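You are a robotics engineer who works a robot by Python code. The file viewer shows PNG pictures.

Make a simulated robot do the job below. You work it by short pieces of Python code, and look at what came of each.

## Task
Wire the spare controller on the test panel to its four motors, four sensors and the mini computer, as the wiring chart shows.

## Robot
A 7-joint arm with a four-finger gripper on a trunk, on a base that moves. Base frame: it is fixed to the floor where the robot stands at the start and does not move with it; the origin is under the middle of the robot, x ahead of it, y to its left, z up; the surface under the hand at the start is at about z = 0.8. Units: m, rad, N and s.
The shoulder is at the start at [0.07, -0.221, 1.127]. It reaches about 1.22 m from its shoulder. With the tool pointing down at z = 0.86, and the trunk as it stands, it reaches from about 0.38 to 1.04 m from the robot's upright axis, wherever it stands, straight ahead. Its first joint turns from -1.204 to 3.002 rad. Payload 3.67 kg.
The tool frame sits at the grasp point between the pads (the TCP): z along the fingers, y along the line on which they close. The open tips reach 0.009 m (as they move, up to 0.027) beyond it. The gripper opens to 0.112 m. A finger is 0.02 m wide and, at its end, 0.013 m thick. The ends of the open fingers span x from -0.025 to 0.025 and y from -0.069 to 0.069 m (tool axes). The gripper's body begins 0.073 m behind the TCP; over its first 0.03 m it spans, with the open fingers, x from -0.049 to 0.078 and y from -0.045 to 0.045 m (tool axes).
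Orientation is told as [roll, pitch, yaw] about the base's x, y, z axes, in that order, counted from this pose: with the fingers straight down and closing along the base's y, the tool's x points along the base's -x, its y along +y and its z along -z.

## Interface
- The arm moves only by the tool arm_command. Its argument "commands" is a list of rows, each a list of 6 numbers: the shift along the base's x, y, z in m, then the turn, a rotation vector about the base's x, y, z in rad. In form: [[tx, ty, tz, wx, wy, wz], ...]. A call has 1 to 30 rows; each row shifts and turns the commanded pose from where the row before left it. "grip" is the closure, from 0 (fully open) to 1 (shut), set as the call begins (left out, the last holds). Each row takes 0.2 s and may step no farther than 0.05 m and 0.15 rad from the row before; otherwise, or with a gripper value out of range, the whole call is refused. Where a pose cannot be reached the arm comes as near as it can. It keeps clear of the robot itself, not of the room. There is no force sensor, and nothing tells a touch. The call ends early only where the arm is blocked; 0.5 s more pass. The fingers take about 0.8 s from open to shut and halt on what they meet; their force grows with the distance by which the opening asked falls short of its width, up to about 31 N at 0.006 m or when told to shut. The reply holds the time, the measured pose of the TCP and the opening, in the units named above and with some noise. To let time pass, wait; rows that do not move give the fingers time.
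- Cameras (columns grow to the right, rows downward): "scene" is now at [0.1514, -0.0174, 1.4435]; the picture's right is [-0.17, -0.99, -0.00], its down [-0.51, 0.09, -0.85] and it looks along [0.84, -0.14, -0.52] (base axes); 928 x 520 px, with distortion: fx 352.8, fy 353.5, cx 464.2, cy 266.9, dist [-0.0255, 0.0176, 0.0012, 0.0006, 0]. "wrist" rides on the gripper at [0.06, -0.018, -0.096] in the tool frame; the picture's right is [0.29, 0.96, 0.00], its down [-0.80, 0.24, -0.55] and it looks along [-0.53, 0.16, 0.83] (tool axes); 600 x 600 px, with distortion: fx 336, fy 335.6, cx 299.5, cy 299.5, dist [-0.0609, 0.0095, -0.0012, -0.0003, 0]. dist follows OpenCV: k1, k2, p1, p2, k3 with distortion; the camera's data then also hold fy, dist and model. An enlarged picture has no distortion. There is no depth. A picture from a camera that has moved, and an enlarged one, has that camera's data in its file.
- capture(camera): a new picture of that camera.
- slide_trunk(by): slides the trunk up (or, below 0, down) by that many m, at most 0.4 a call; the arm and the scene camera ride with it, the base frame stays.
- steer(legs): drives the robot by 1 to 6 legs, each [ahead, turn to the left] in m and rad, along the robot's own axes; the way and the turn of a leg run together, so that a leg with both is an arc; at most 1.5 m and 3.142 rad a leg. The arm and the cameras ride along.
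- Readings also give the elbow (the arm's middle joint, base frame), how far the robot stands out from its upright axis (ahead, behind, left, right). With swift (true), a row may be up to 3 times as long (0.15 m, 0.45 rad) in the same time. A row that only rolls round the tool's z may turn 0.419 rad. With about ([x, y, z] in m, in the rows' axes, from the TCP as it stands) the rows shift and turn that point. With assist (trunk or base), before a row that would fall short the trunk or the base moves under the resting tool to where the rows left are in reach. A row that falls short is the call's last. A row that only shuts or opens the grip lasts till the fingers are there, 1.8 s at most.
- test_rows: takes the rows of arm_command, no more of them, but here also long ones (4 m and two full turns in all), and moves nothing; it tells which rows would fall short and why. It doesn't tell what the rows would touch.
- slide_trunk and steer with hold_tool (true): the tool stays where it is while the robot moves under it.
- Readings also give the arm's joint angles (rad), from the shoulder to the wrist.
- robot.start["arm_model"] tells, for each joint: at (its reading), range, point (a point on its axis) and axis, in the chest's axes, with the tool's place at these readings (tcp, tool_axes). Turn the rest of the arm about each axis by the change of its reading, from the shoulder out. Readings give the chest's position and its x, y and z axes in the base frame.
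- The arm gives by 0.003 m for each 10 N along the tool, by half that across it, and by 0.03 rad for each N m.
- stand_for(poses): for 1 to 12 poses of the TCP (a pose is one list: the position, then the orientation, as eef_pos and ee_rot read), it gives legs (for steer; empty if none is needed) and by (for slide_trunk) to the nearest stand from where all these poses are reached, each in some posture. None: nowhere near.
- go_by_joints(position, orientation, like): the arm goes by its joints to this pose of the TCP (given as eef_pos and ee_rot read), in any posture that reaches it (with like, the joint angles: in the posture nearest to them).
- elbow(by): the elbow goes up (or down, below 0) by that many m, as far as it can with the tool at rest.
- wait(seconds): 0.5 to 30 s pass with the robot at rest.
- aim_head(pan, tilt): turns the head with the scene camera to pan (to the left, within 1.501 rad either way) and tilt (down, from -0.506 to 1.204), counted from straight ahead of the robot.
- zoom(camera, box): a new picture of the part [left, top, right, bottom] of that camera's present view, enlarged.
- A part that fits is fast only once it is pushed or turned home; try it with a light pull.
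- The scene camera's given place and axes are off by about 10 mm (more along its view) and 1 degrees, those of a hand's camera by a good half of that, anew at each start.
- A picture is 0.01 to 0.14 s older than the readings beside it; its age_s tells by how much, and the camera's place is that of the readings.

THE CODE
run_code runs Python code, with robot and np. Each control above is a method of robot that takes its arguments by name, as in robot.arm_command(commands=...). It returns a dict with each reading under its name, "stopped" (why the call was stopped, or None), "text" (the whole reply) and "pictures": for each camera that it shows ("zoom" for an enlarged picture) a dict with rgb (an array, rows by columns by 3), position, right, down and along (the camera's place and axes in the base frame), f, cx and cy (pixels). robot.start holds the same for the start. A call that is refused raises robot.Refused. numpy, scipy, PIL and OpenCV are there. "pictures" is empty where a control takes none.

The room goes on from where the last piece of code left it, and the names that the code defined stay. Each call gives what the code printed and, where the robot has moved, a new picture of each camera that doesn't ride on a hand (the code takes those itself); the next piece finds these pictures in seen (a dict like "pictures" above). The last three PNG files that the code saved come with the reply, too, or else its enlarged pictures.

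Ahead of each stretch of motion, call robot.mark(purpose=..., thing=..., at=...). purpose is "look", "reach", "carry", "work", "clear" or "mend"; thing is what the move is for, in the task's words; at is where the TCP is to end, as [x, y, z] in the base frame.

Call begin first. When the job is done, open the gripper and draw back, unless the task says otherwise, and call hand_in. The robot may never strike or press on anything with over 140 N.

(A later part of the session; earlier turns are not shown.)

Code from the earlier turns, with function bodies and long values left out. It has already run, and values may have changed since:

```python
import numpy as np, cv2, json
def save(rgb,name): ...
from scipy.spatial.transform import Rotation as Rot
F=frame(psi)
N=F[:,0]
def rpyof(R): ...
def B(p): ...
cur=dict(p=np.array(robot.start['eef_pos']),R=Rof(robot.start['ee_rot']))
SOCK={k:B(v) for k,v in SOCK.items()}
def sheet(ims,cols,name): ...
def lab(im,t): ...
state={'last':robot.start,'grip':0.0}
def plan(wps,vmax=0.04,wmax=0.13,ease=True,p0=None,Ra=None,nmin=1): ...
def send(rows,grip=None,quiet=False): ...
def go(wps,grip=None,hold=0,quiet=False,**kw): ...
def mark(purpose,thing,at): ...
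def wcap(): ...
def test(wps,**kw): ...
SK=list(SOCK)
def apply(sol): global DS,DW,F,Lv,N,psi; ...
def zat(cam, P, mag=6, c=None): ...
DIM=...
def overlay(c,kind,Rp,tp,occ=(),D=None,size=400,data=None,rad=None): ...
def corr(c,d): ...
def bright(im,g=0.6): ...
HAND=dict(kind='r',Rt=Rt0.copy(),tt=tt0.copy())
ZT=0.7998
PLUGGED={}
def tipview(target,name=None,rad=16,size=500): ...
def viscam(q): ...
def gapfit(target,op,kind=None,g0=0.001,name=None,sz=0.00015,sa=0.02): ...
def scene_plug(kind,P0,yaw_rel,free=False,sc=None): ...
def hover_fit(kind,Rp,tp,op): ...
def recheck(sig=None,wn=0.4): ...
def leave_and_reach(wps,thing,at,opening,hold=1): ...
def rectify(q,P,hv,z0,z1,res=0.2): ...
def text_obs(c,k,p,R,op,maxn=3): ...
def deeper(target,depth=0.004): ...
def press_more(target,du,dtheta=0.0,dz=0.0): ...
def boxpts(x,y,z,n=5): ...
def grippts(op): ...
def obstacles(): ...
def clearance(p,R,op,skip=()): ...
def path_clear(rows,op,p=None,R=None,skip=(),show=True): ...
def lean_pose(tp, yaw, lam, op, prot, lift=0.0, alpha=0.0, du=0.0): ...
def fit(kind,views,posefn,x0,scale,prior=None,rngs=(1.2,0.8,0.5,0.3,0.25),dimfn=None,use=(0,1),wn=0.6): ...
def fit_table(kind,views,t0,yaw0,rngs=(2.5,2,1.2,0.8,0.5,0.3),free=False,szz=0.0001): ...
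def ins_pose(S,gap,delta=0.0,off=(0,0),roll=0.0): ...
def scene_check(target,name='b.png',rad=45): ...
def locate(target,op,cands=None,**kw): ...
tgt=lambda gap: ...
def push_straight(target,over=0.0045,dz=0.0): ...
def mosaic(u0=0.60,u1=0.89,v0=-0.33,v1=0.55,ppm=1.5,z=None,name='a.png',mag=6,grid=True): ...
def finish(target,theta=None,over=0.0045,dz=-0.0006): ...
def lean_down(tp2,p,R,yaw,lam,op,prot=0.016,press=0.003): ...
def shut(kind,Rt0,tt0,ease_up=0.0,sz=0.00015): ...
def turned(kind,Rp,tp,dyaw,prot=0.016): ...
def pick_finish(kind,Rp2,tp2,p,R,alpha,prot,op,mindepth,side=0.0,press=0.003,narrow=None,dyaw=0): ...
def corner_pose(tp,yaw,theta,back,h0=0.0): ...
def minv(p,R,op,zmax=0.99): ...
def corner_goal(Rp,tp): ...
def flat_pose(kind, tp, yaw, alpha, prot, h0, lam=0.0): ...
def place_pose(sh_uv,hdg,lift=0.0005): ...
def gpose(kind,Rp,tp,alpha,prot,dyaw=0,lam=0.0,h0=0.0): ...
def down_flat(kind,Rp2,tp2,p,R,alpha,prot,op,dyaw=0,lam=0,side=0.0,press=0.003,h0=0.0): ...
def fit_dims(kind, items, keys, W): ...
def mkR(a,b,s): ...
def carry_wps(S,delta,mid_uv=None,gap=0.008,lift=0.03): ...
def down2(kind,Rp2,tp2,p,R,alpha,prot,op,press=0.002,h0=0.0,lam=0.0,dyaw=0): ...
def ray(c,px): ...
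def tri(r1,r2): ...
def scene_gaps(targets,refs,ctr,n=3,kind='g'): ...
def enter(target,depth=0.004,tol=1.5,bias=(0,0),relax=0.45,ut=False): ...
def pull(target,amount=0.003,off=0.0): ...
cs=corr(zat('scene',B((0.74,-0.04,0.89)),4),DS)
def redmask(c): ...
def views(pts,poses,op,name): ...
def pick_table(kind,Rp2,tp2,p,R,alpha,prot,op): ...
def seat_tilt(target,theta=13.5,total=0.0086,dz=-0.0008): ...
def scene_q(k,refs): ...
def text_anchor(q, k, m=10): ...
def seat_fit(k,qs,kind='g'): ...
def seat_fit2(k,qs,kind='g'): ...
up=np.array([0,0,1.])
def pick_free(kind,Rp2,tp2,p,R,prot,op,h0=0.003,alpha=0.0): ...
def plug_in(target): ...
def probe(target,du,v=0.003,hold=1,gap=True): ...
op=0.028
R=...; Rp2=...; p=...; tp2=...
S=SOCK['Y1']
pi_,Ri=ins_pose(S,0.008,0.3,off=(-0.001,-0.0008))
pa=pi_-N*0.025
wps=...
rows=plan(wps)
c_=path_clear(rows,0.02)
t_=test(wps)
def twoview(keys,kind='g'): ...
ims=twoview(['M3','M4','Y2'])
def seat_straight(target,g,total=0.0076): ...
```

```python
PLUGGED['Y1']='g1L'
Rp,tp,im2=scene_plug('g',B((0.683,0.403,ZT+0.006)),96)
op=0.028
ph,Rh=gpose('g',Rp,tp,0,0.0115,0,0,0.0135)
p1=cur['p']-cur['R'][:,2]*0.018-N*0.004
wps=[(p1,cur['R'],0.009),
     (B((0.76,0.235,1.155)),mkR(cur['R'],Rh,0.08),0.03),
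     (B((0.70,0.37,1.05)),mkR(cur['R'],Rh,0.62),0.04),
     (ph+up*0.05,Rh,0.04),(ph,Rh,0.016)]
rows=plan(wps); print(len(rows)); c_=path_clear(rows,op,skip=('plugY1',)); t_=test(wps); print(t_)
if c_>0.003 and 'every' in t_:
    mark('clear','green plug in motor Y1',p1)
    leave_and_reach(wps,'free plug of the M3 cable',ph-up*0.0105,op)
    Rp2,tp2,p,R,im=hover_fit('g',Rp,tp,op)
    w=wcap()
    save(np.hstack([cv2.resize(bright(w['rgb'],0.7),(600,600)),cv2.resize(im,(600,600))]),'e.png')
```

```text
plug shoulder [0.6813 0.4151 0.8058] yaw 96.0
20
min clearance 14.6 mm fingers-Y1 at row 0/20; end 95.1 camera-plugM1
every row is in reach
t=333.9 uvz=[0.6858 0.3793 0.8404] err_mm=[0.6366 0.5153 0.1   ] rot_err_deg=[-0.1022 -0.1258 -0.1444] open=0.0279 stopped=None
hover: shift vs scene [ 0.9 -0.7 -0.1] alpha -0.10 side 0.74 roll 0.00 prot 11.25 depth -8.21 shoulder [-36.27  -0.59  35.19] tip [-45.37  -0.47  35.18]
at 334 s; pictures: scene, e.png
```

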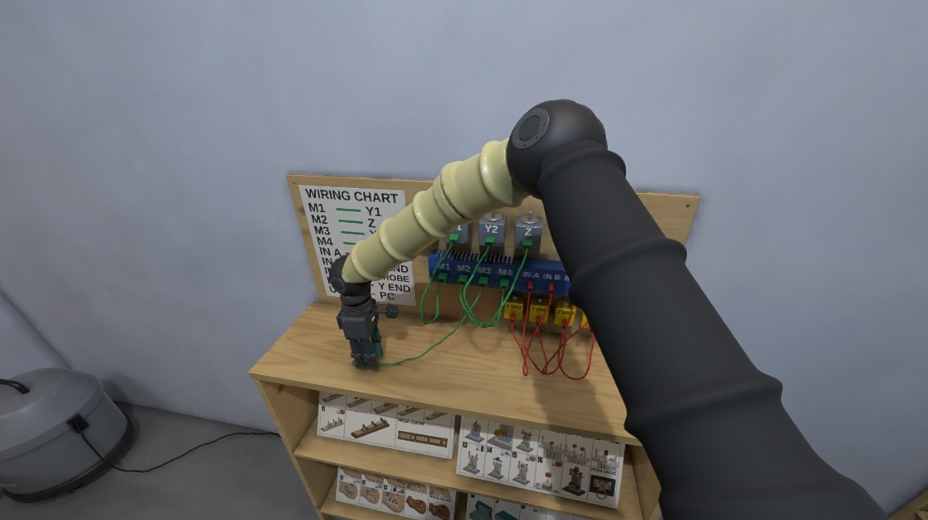

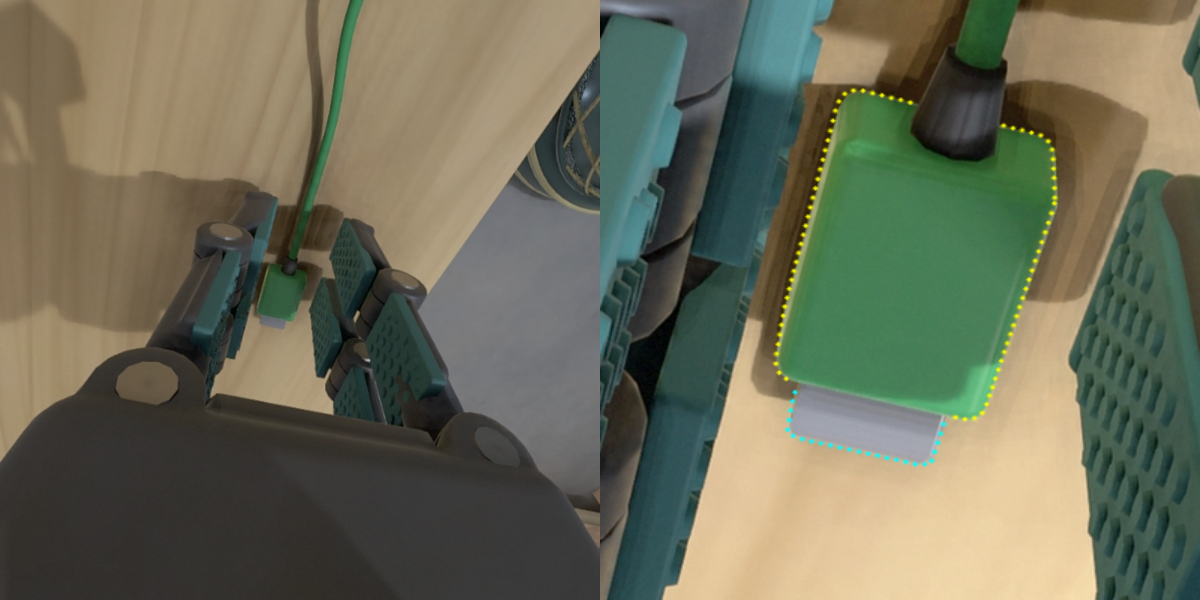

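```python
okk=pick_free('g',Rp2,tp2,p,R,0.0108,op,h0=0.003); print(okk)
if okk:
    S=SOCK['X']
    pi_,Ri=ins_pose(S,0.008,0.3,off=(-0.0008,-0.0008)); pa=pi_-N*0.025; print(pa@F,np.degrees(rpyof(Ri)))
    wps=[(cur['p']+up*0.028,mkR(cur['R'],Ri,0.02),0.018),
         (B((0.665,0.355,0.95)),mkR(cur['R'],Ri,0.45),0.033),
         (B((0.685,0.295,1.09)),mkR(cur['R'],Ri,0.9),0.038),(pa,Ri,0.028),(pi_,Ri,0.01)]
    rows=plan(wps); print(len(rows)); c_=path_clear(rows,0.02); t_=test(wps); print(t_)
    if c_>0.003 and 'every' in t_:
        mark('carry','M3 cable\'s plug to motor X',pi_)
        go(wps,hold=1)
        locate('X',HAND['op'],usetarget=False)
        w=wcap()
        save(np.hstack([cv2.resize(bright(w['rgb'],0.7),(600,600)),cv2.resize(tipview('X'),(600,600))]),'b.png')
```

```text
t=334.8 uvz=[0.687  0.3806 0.8285] err_mm=[ 0.7954  1.3639 -0.8   ] rot_err_deg=[-0.2162 -0.1376 -0.1442] open=0.0279 stopped=None
hover: shift vs scene [-0.9  0.5  0.1] alpha -0.18 side 0.32 roll 0.01 prot 9.03 depth 3.43 shoulder [-34.02   0.49  23.54] tip [-43.12   0.54  23.51]
corner by eef 1.8 by cam 2.8 | free alpha 0.42 side 0.39 roll 0.62 prot 9.14 depth 3.31 shoulder [-34.16   0.61  23.77] tip [-43.26   0.67  23.83]
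t=335.4 uvz=[0.687  0.3804 0.8284] err_mm=[ 0.8684  1.1777 -0.9   ] rot_err_deg=[-0.2162 -0.1376 -0.1442] open=0.0201 stopped=None
held: alpha 0.27 side 0.10 roll 0.61 prot 9.24 depth 3.81 shoulder [-34.25  -0.3   23.23] tip [-43.35  -0.29  23.27]
True
[0.7551 0.2702 1.1181] [  0.6143  -0.5716 -21.5177]
20
min clearance 26.3 mm fingers-X at row 19/20; end 26.3 fingers-X
every row is in reach
t=339.9 uvz=[0.7797 0.2721 1.1177] err_mm=[-0.4397  1.8626 -0.359 ] rot_err_deg=[ 0.3021 -0.1169 -0.1368] open=0.0204 stopped=None
locate X: used x*12 y1*12 (max res 0.5) | tip rel [-9.82  0.9   0.07] up/left/roll [ 0.47 -0.15  0.28] | vs cmd [-1.89  1.7   0.74]
at 340 s; pictures: scene, e.png, b.png
```

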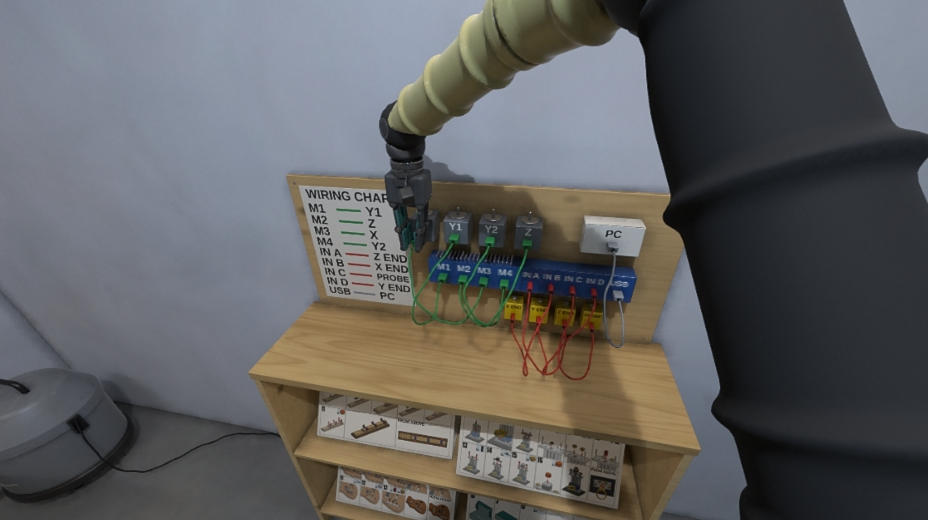

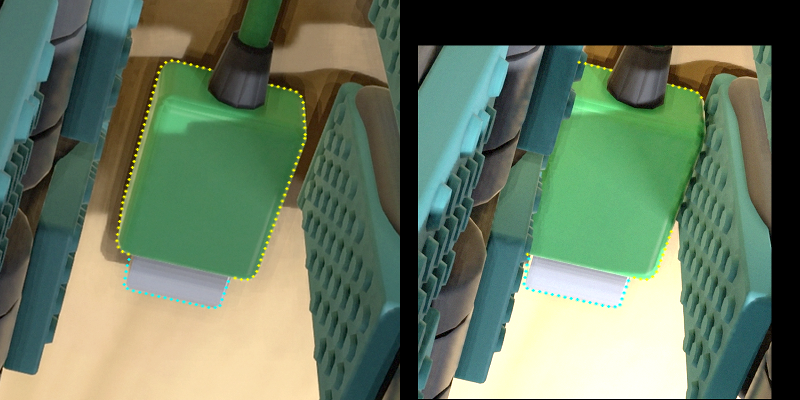

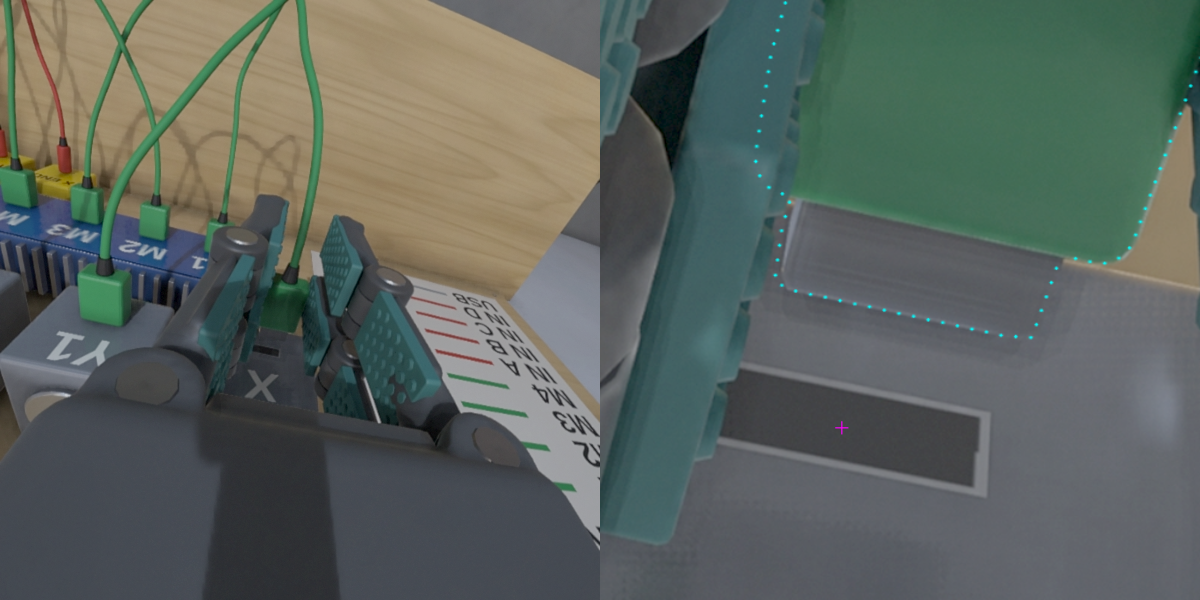

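```python
print(plug_in('X'))
```

```text
locate X: used x*12 y1*12 (max res 0.5) | tip rel [ 2.94 -0.18  0.6 ] up/left/roll [ 0.09 -0.31  0.08] | vs cmd [-3.8   1.41  1.65]
True 0.0204
gap X: 5.74 mm  v,z [0.04 0.03] rot [ 0.4 -0.4  0.1] sd 0.19 | hand: alpha -0.01 side 0.48 roll 0.31 prot 9.67 depth 3.21 shoulder [-34.67  -0.14  23.78] tip [-43.77  -0.06  23.78]
t=342.5 uvz=[0.7976 0.2711 1.1185] err_mm=[-6.9225  1.5097  0.5393] rot_err_deg=[-0.0968  0.7437 -0.0831] open=0.0201 stopped=None
locate X: used x*12 y1*12 (max res 0.7) | tip rel [ 8.17 -0.09  0.76] up/left/roll [-0.51 -0.2   0.04] | vs cmd [-7.86  1.43  2.28]
gap X: 0.37 mm  v,z [0.09 0.02] rot [ 0.3 -0.2 -0.1] sd 0.18 | hand: alpha -0.41 side 0.22 roll 0.33 prot 9.84 depth 2.88 shoulder [-34.82  -0.16  24.05] tip [-43.92  -0.12  23.98]
t=343.8 uvz=[0.7975 0.2705 1.118 ] err_mm=[3.2816 0.8416 0.0393] rot_err_deg=[ 0.3584 -0.6323 -0.0199] open=0.0201 stopped=None
locate X: used x*12 y1*12 (max res 0.5) | tip rel [ 8.05 -0.17  0.69] up/left/roll [ 0.71 -0.01  0.37] | vs cmd [1.79 1.07 1.28]
gap X: 0.76 mm  v,z [-0.08  0.02] rot [ 0.6 -0.4  0.1] sd 0.19 | hand: alpha 0.55 side 0.17 roll 0.41 prot 9.51 depth 3.30 shoulder [-34.54  -0.22  23.79] tip [-43.64  -0.2   23.88]
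True
at 344 s; pictures: scene, e.png
```

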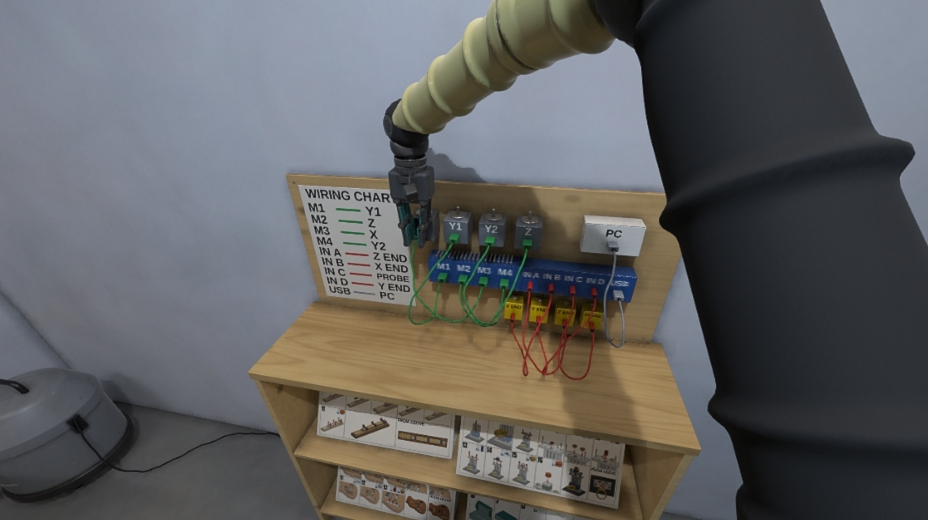

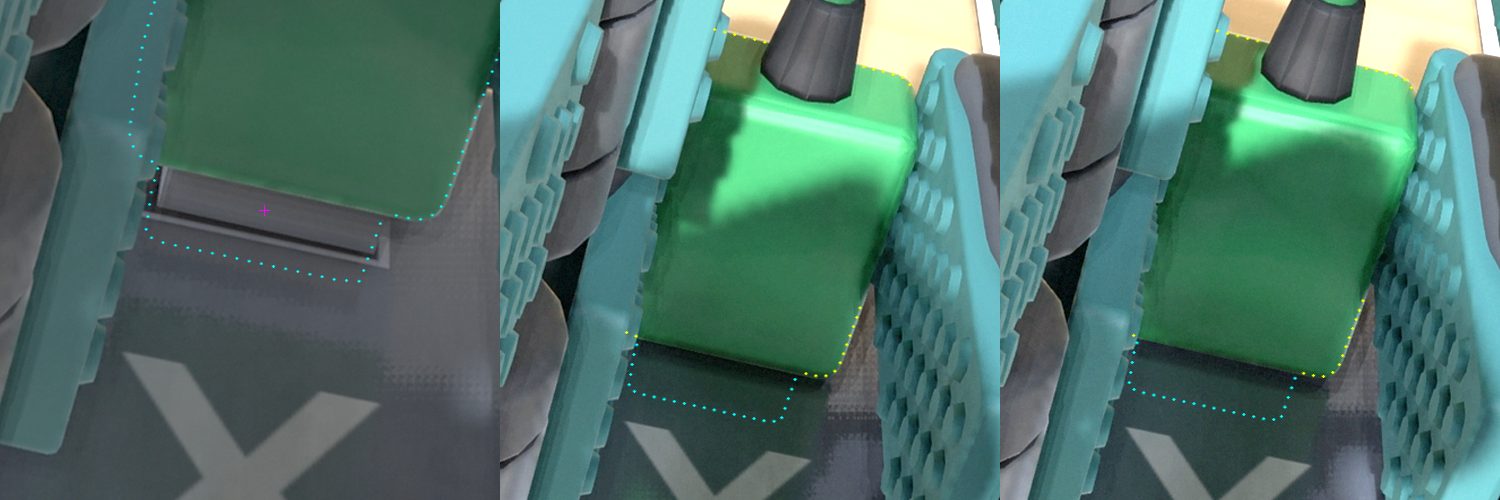

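```python
PLUGGED['X']='g3L'
p1=cur['p']-cur['R'][:,2]*0.022-N*0.006
pe=B((0.66,0.26,1.26))
print(test([(p1,cur['R'],0.01),(pe,cur['R'],0.035)]))
mark('clear','green plug in motor X',pe)
send([[0.]*6],grip=1-0.028/0.112,quiet=True)
go([(p1,cur['R'],0.01)],ease=False,quiet=True)
go([(pe,cur['R'],0.035)],grip=0.0,hold=1)
w=wcap(); save(cv2.resize(bright(w['rgb'],0.8),(900,900)),'a.png')
z1=robot.zoom(camera='scene',box=[395,195,655,341])['pictures']['zoom']['rgb']; save(z1,'b.png')
z2=robot.zoom(camera='scene',box=[280,175,520,310])['pictures']['zoom']['rgb']; save(z2,'e.png')
```

```text
every row is in reach
t=347.7 uvz=[0.6634 0.2602 1.2579] err_mm=[ 3.403   0.1831 -2.1   ] rot_err_deg=[ 0.3023 -0.0593 -0.0223] open=0.1119 stopped=None
at 348 s; pictures: scene, a.png, b.png, e.png
```

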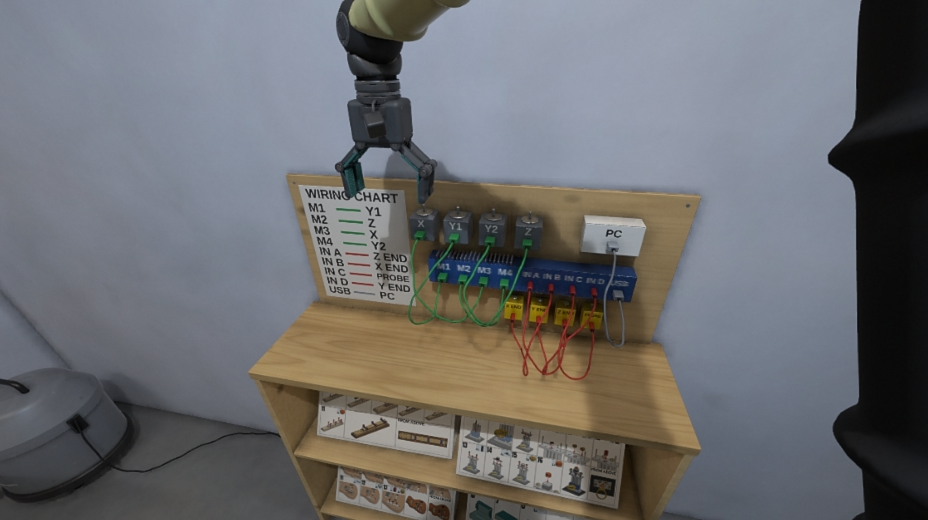

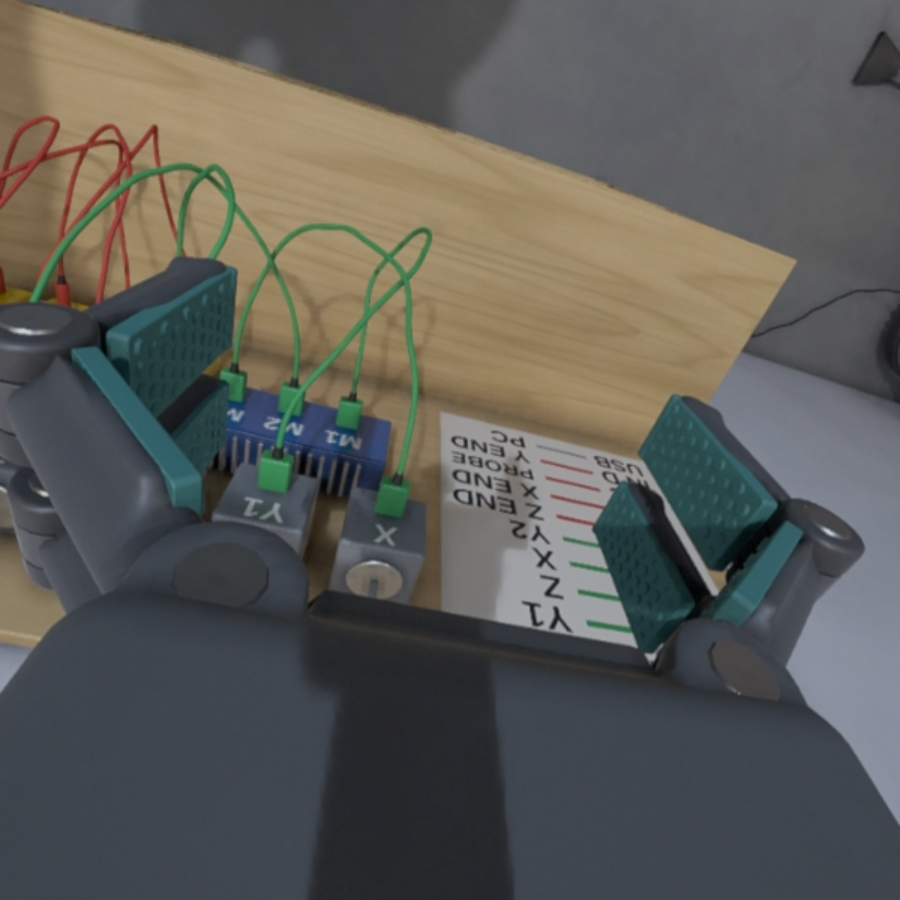

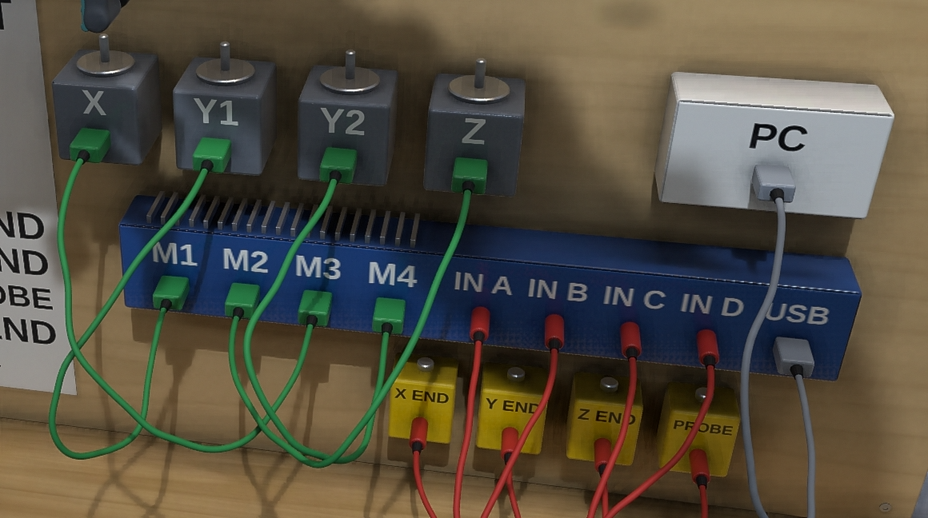

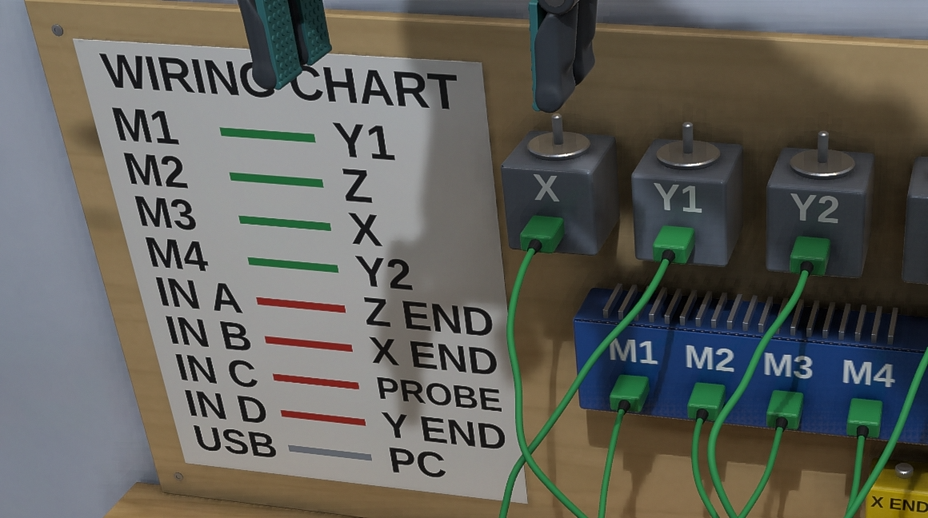

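```python
ims=[]
for k in SK:
    kind='r' if k in('A','B','C','D','XE','YE','ZE','PR') else ('u' if k in('USB','PC') else 'g')
    q0=corr(zat('scene',SOCK[k],6),DS); q,n=text_anchor(q0,k); q=q or q0; S=SOCK[k]
    D0=dict(DIM[kind]); DIM[kind].update(l=0.0002,ch=0.0001,c2=0.0001)
    posefn=lambda x:(F@Rot.from_rotvec(x[3:]).as_matrix(),S+F@x[:3]); x0=np.zeros(6); sig=np.array([.005,.0005,.0001,.001 if kind=='r' else .02,.03,.02])
    x,sd,data=fit(kind,[(q,())],posefn,x0,np.r_[[.001]*3,[.03]*3],prior=lambda y:(y-x0)/sig,rngs=(1.5,1,0.8,0.6),use=(0,))
    ims.append(lab(overlay(dict(q,rgb=bright(q['rgb'],0.7)),kind,*posefn(x),(),size=280,rad=26).copy(),f'{k} {-x[0]*1000:.1f}')); DIM[kind].update(D0)
    print(k,n,'gap',round(-x[0]*1000,2),'v',round(x[1]*1000,2),'pitch',round(np.degrees(x[4]),1))
sheet(ims,6,'a.png')
z1=robot.zoom(camera='scene',box=[460,275,660,387])['pictures']['zoom']['rgb']; save(z1,'b.png')
```

```text
X 22 gap 0.34 v 0.08 pitch -1.1
Y1 24 gap 0.36 v 0.07 pitch -0.4
Y2 35 gap 0.27 v 0.2 pitch -0.6
Z 28 gap -0.04 v 0.16 pitch 0.1
M1 31 gap -0.11 v 0.2 pitch -0.8
M2 34 gap 0.07 v -0.03 pitch -1.8
M3 35 gap 0.2 v -0.05 pitch -1.9
M4 36 gap 0.23 v 0.19 pitch -1.8
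A 39 gap -0.76 v -0.06 pitch -1.2
B 40 gap -0.65 v 0.03 pitch -1.2
C 29 gap -0.38 v -0.05 pitch -1.3
D 36 gap -0.57 v 0.16 pitch -1.7
USB 52 gap -0.05 v -0.14 pitch -2.3
XE 30 gap 0.71 v -0.12 pitch 0.1
YE 30 gap 0.21 v -0.04 pitch -0.1
ZE 33 gap 0.17 v 0.04 pitch -0.5
PR 23 gap -0.1 v -0.04 pitch -0.1
PC 39 gap 0.83 v 0.5 pitch 1.9
at 348 s; pictures: a.png, b.png
```

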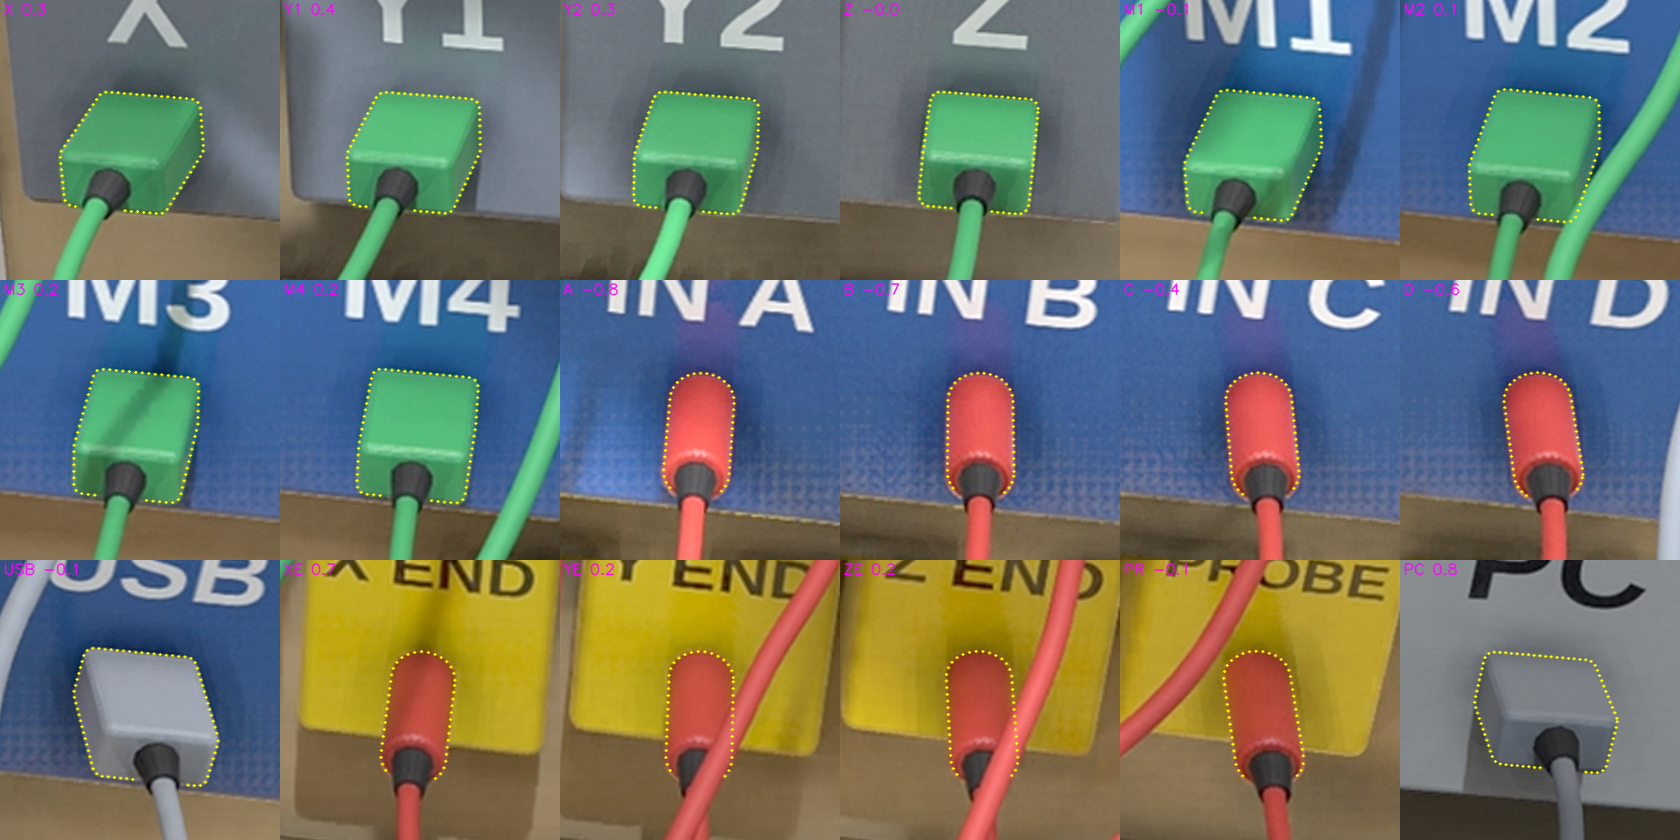

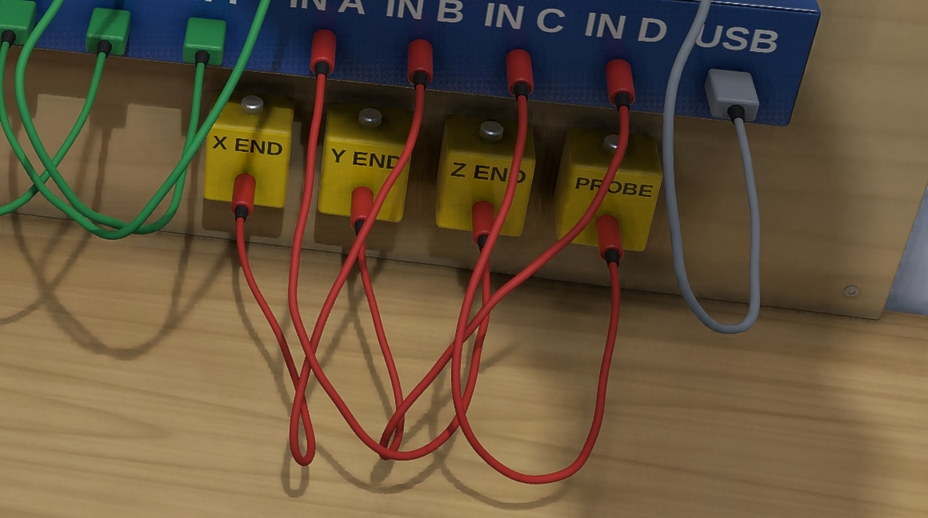

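```python
def fit1(k,q0,kind,anchor=True,sz=0.0001):
    q,n=text_anchor(q0,k); q=q or q0; S=SOCK[k]
    D0=dict(DIM[kind]); DIM[kind].update(l=0.0002,ch=0.0001,c2=0.0001)
    posefn=lambda x:(F@Rot.from_rotvec(x[3:]).as_matrix(),S+F@x[:3]); x0=np.zeros(6); sig=np.array([.005,.0005,sz,.001 if kind=='r' else .02,.03,.02])
    x,sd,data=fit(kind,[(q,())],posefn,x0,np.r_[[.001]*3,[.03]*3],prior=lambda y:(y-x0)/sig,rngs=(1.5,1,0.8,0.6),use=(0,)); DIM[kind].update(D0)
    return n,round(-x[0]*1000,2),round(np.degrees(x[4]),1),round(sd[0]*1000,2)
for k in ('XE','YE','ZE','PR'):
    print(k,'earlier',fit1(k,cs,'r'),'now',[fit1(k,corr(zat('scene',SOCK[k]+np.array([0,0,dz]),6),DS),'r') for dz in (0,0.013)])
ims=[]
for k,kind in (('XE','r'),('PR','r'),('PC','u'),('USB','u')):
    q,n=text_anchor(corr(zat('scene',SOCK[k],6),DS),k); S=SOCK[k]
    D0=dict(DIM[kind]); DIM[kind].update(l=0.0002,ch=0.0001,c2=0.0001)
    ims.append(overlay(dict(q,rgb=np.clip(bright(q['rgb'],0.6).astype(float)*1.1,0,255).astype(np.uint8)),kind,F,S,(),size=450,rad=20)); DIM[kind].update(D0)
save(np.hstack(ims),'a.png')
```

```text
XE earlier (39, np.float64(0.93), np.float64(-0.0), np.float64(0.71)) now [(30, np.float64(0.7), np.float64(0.1), np.float64(0.42)), (30, np.float64(0.7), np.float64(0.2), np.float64(0.42))]
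YE earlier (30, np.float64(0.57), np.float64(0.1), np.float64(0.68)) now [(30, np.float64(0.21), np.float64(-0.1), np.float64(0.42)), (30, np.float64(0.23), np.float64(0.0), np.float64(0.42))]
ZE earlier (26, np.float64(0.63), np.float64(0.0), np.float64(0.68)) now [(33, np.float64(0.17), np.float64(-0.5), np.float64(0.41)), (32, np.float64(0.2), np.float64(-0.5), np.float64(0.41))]
PR earlier (15, np.float64(0.33), np.float64(0.0), np.float64(0.64)) now [(23, np.float64(-0.12), np.float64(-0.1), np.float64(0.39)), (24, np.float64(-0.11), np.float64(-0.1), np.float64(0.4))]
at 348 s; pictures: a.png
```

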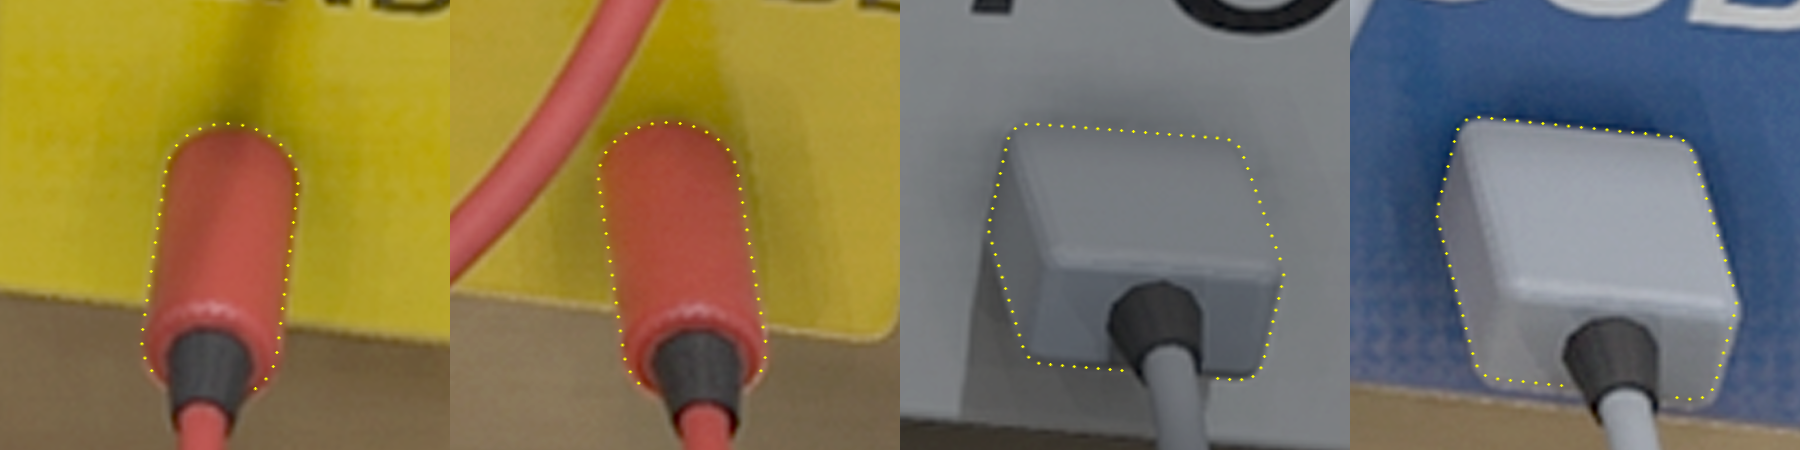

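Request:
hand_in()

```text
Handed in.
```

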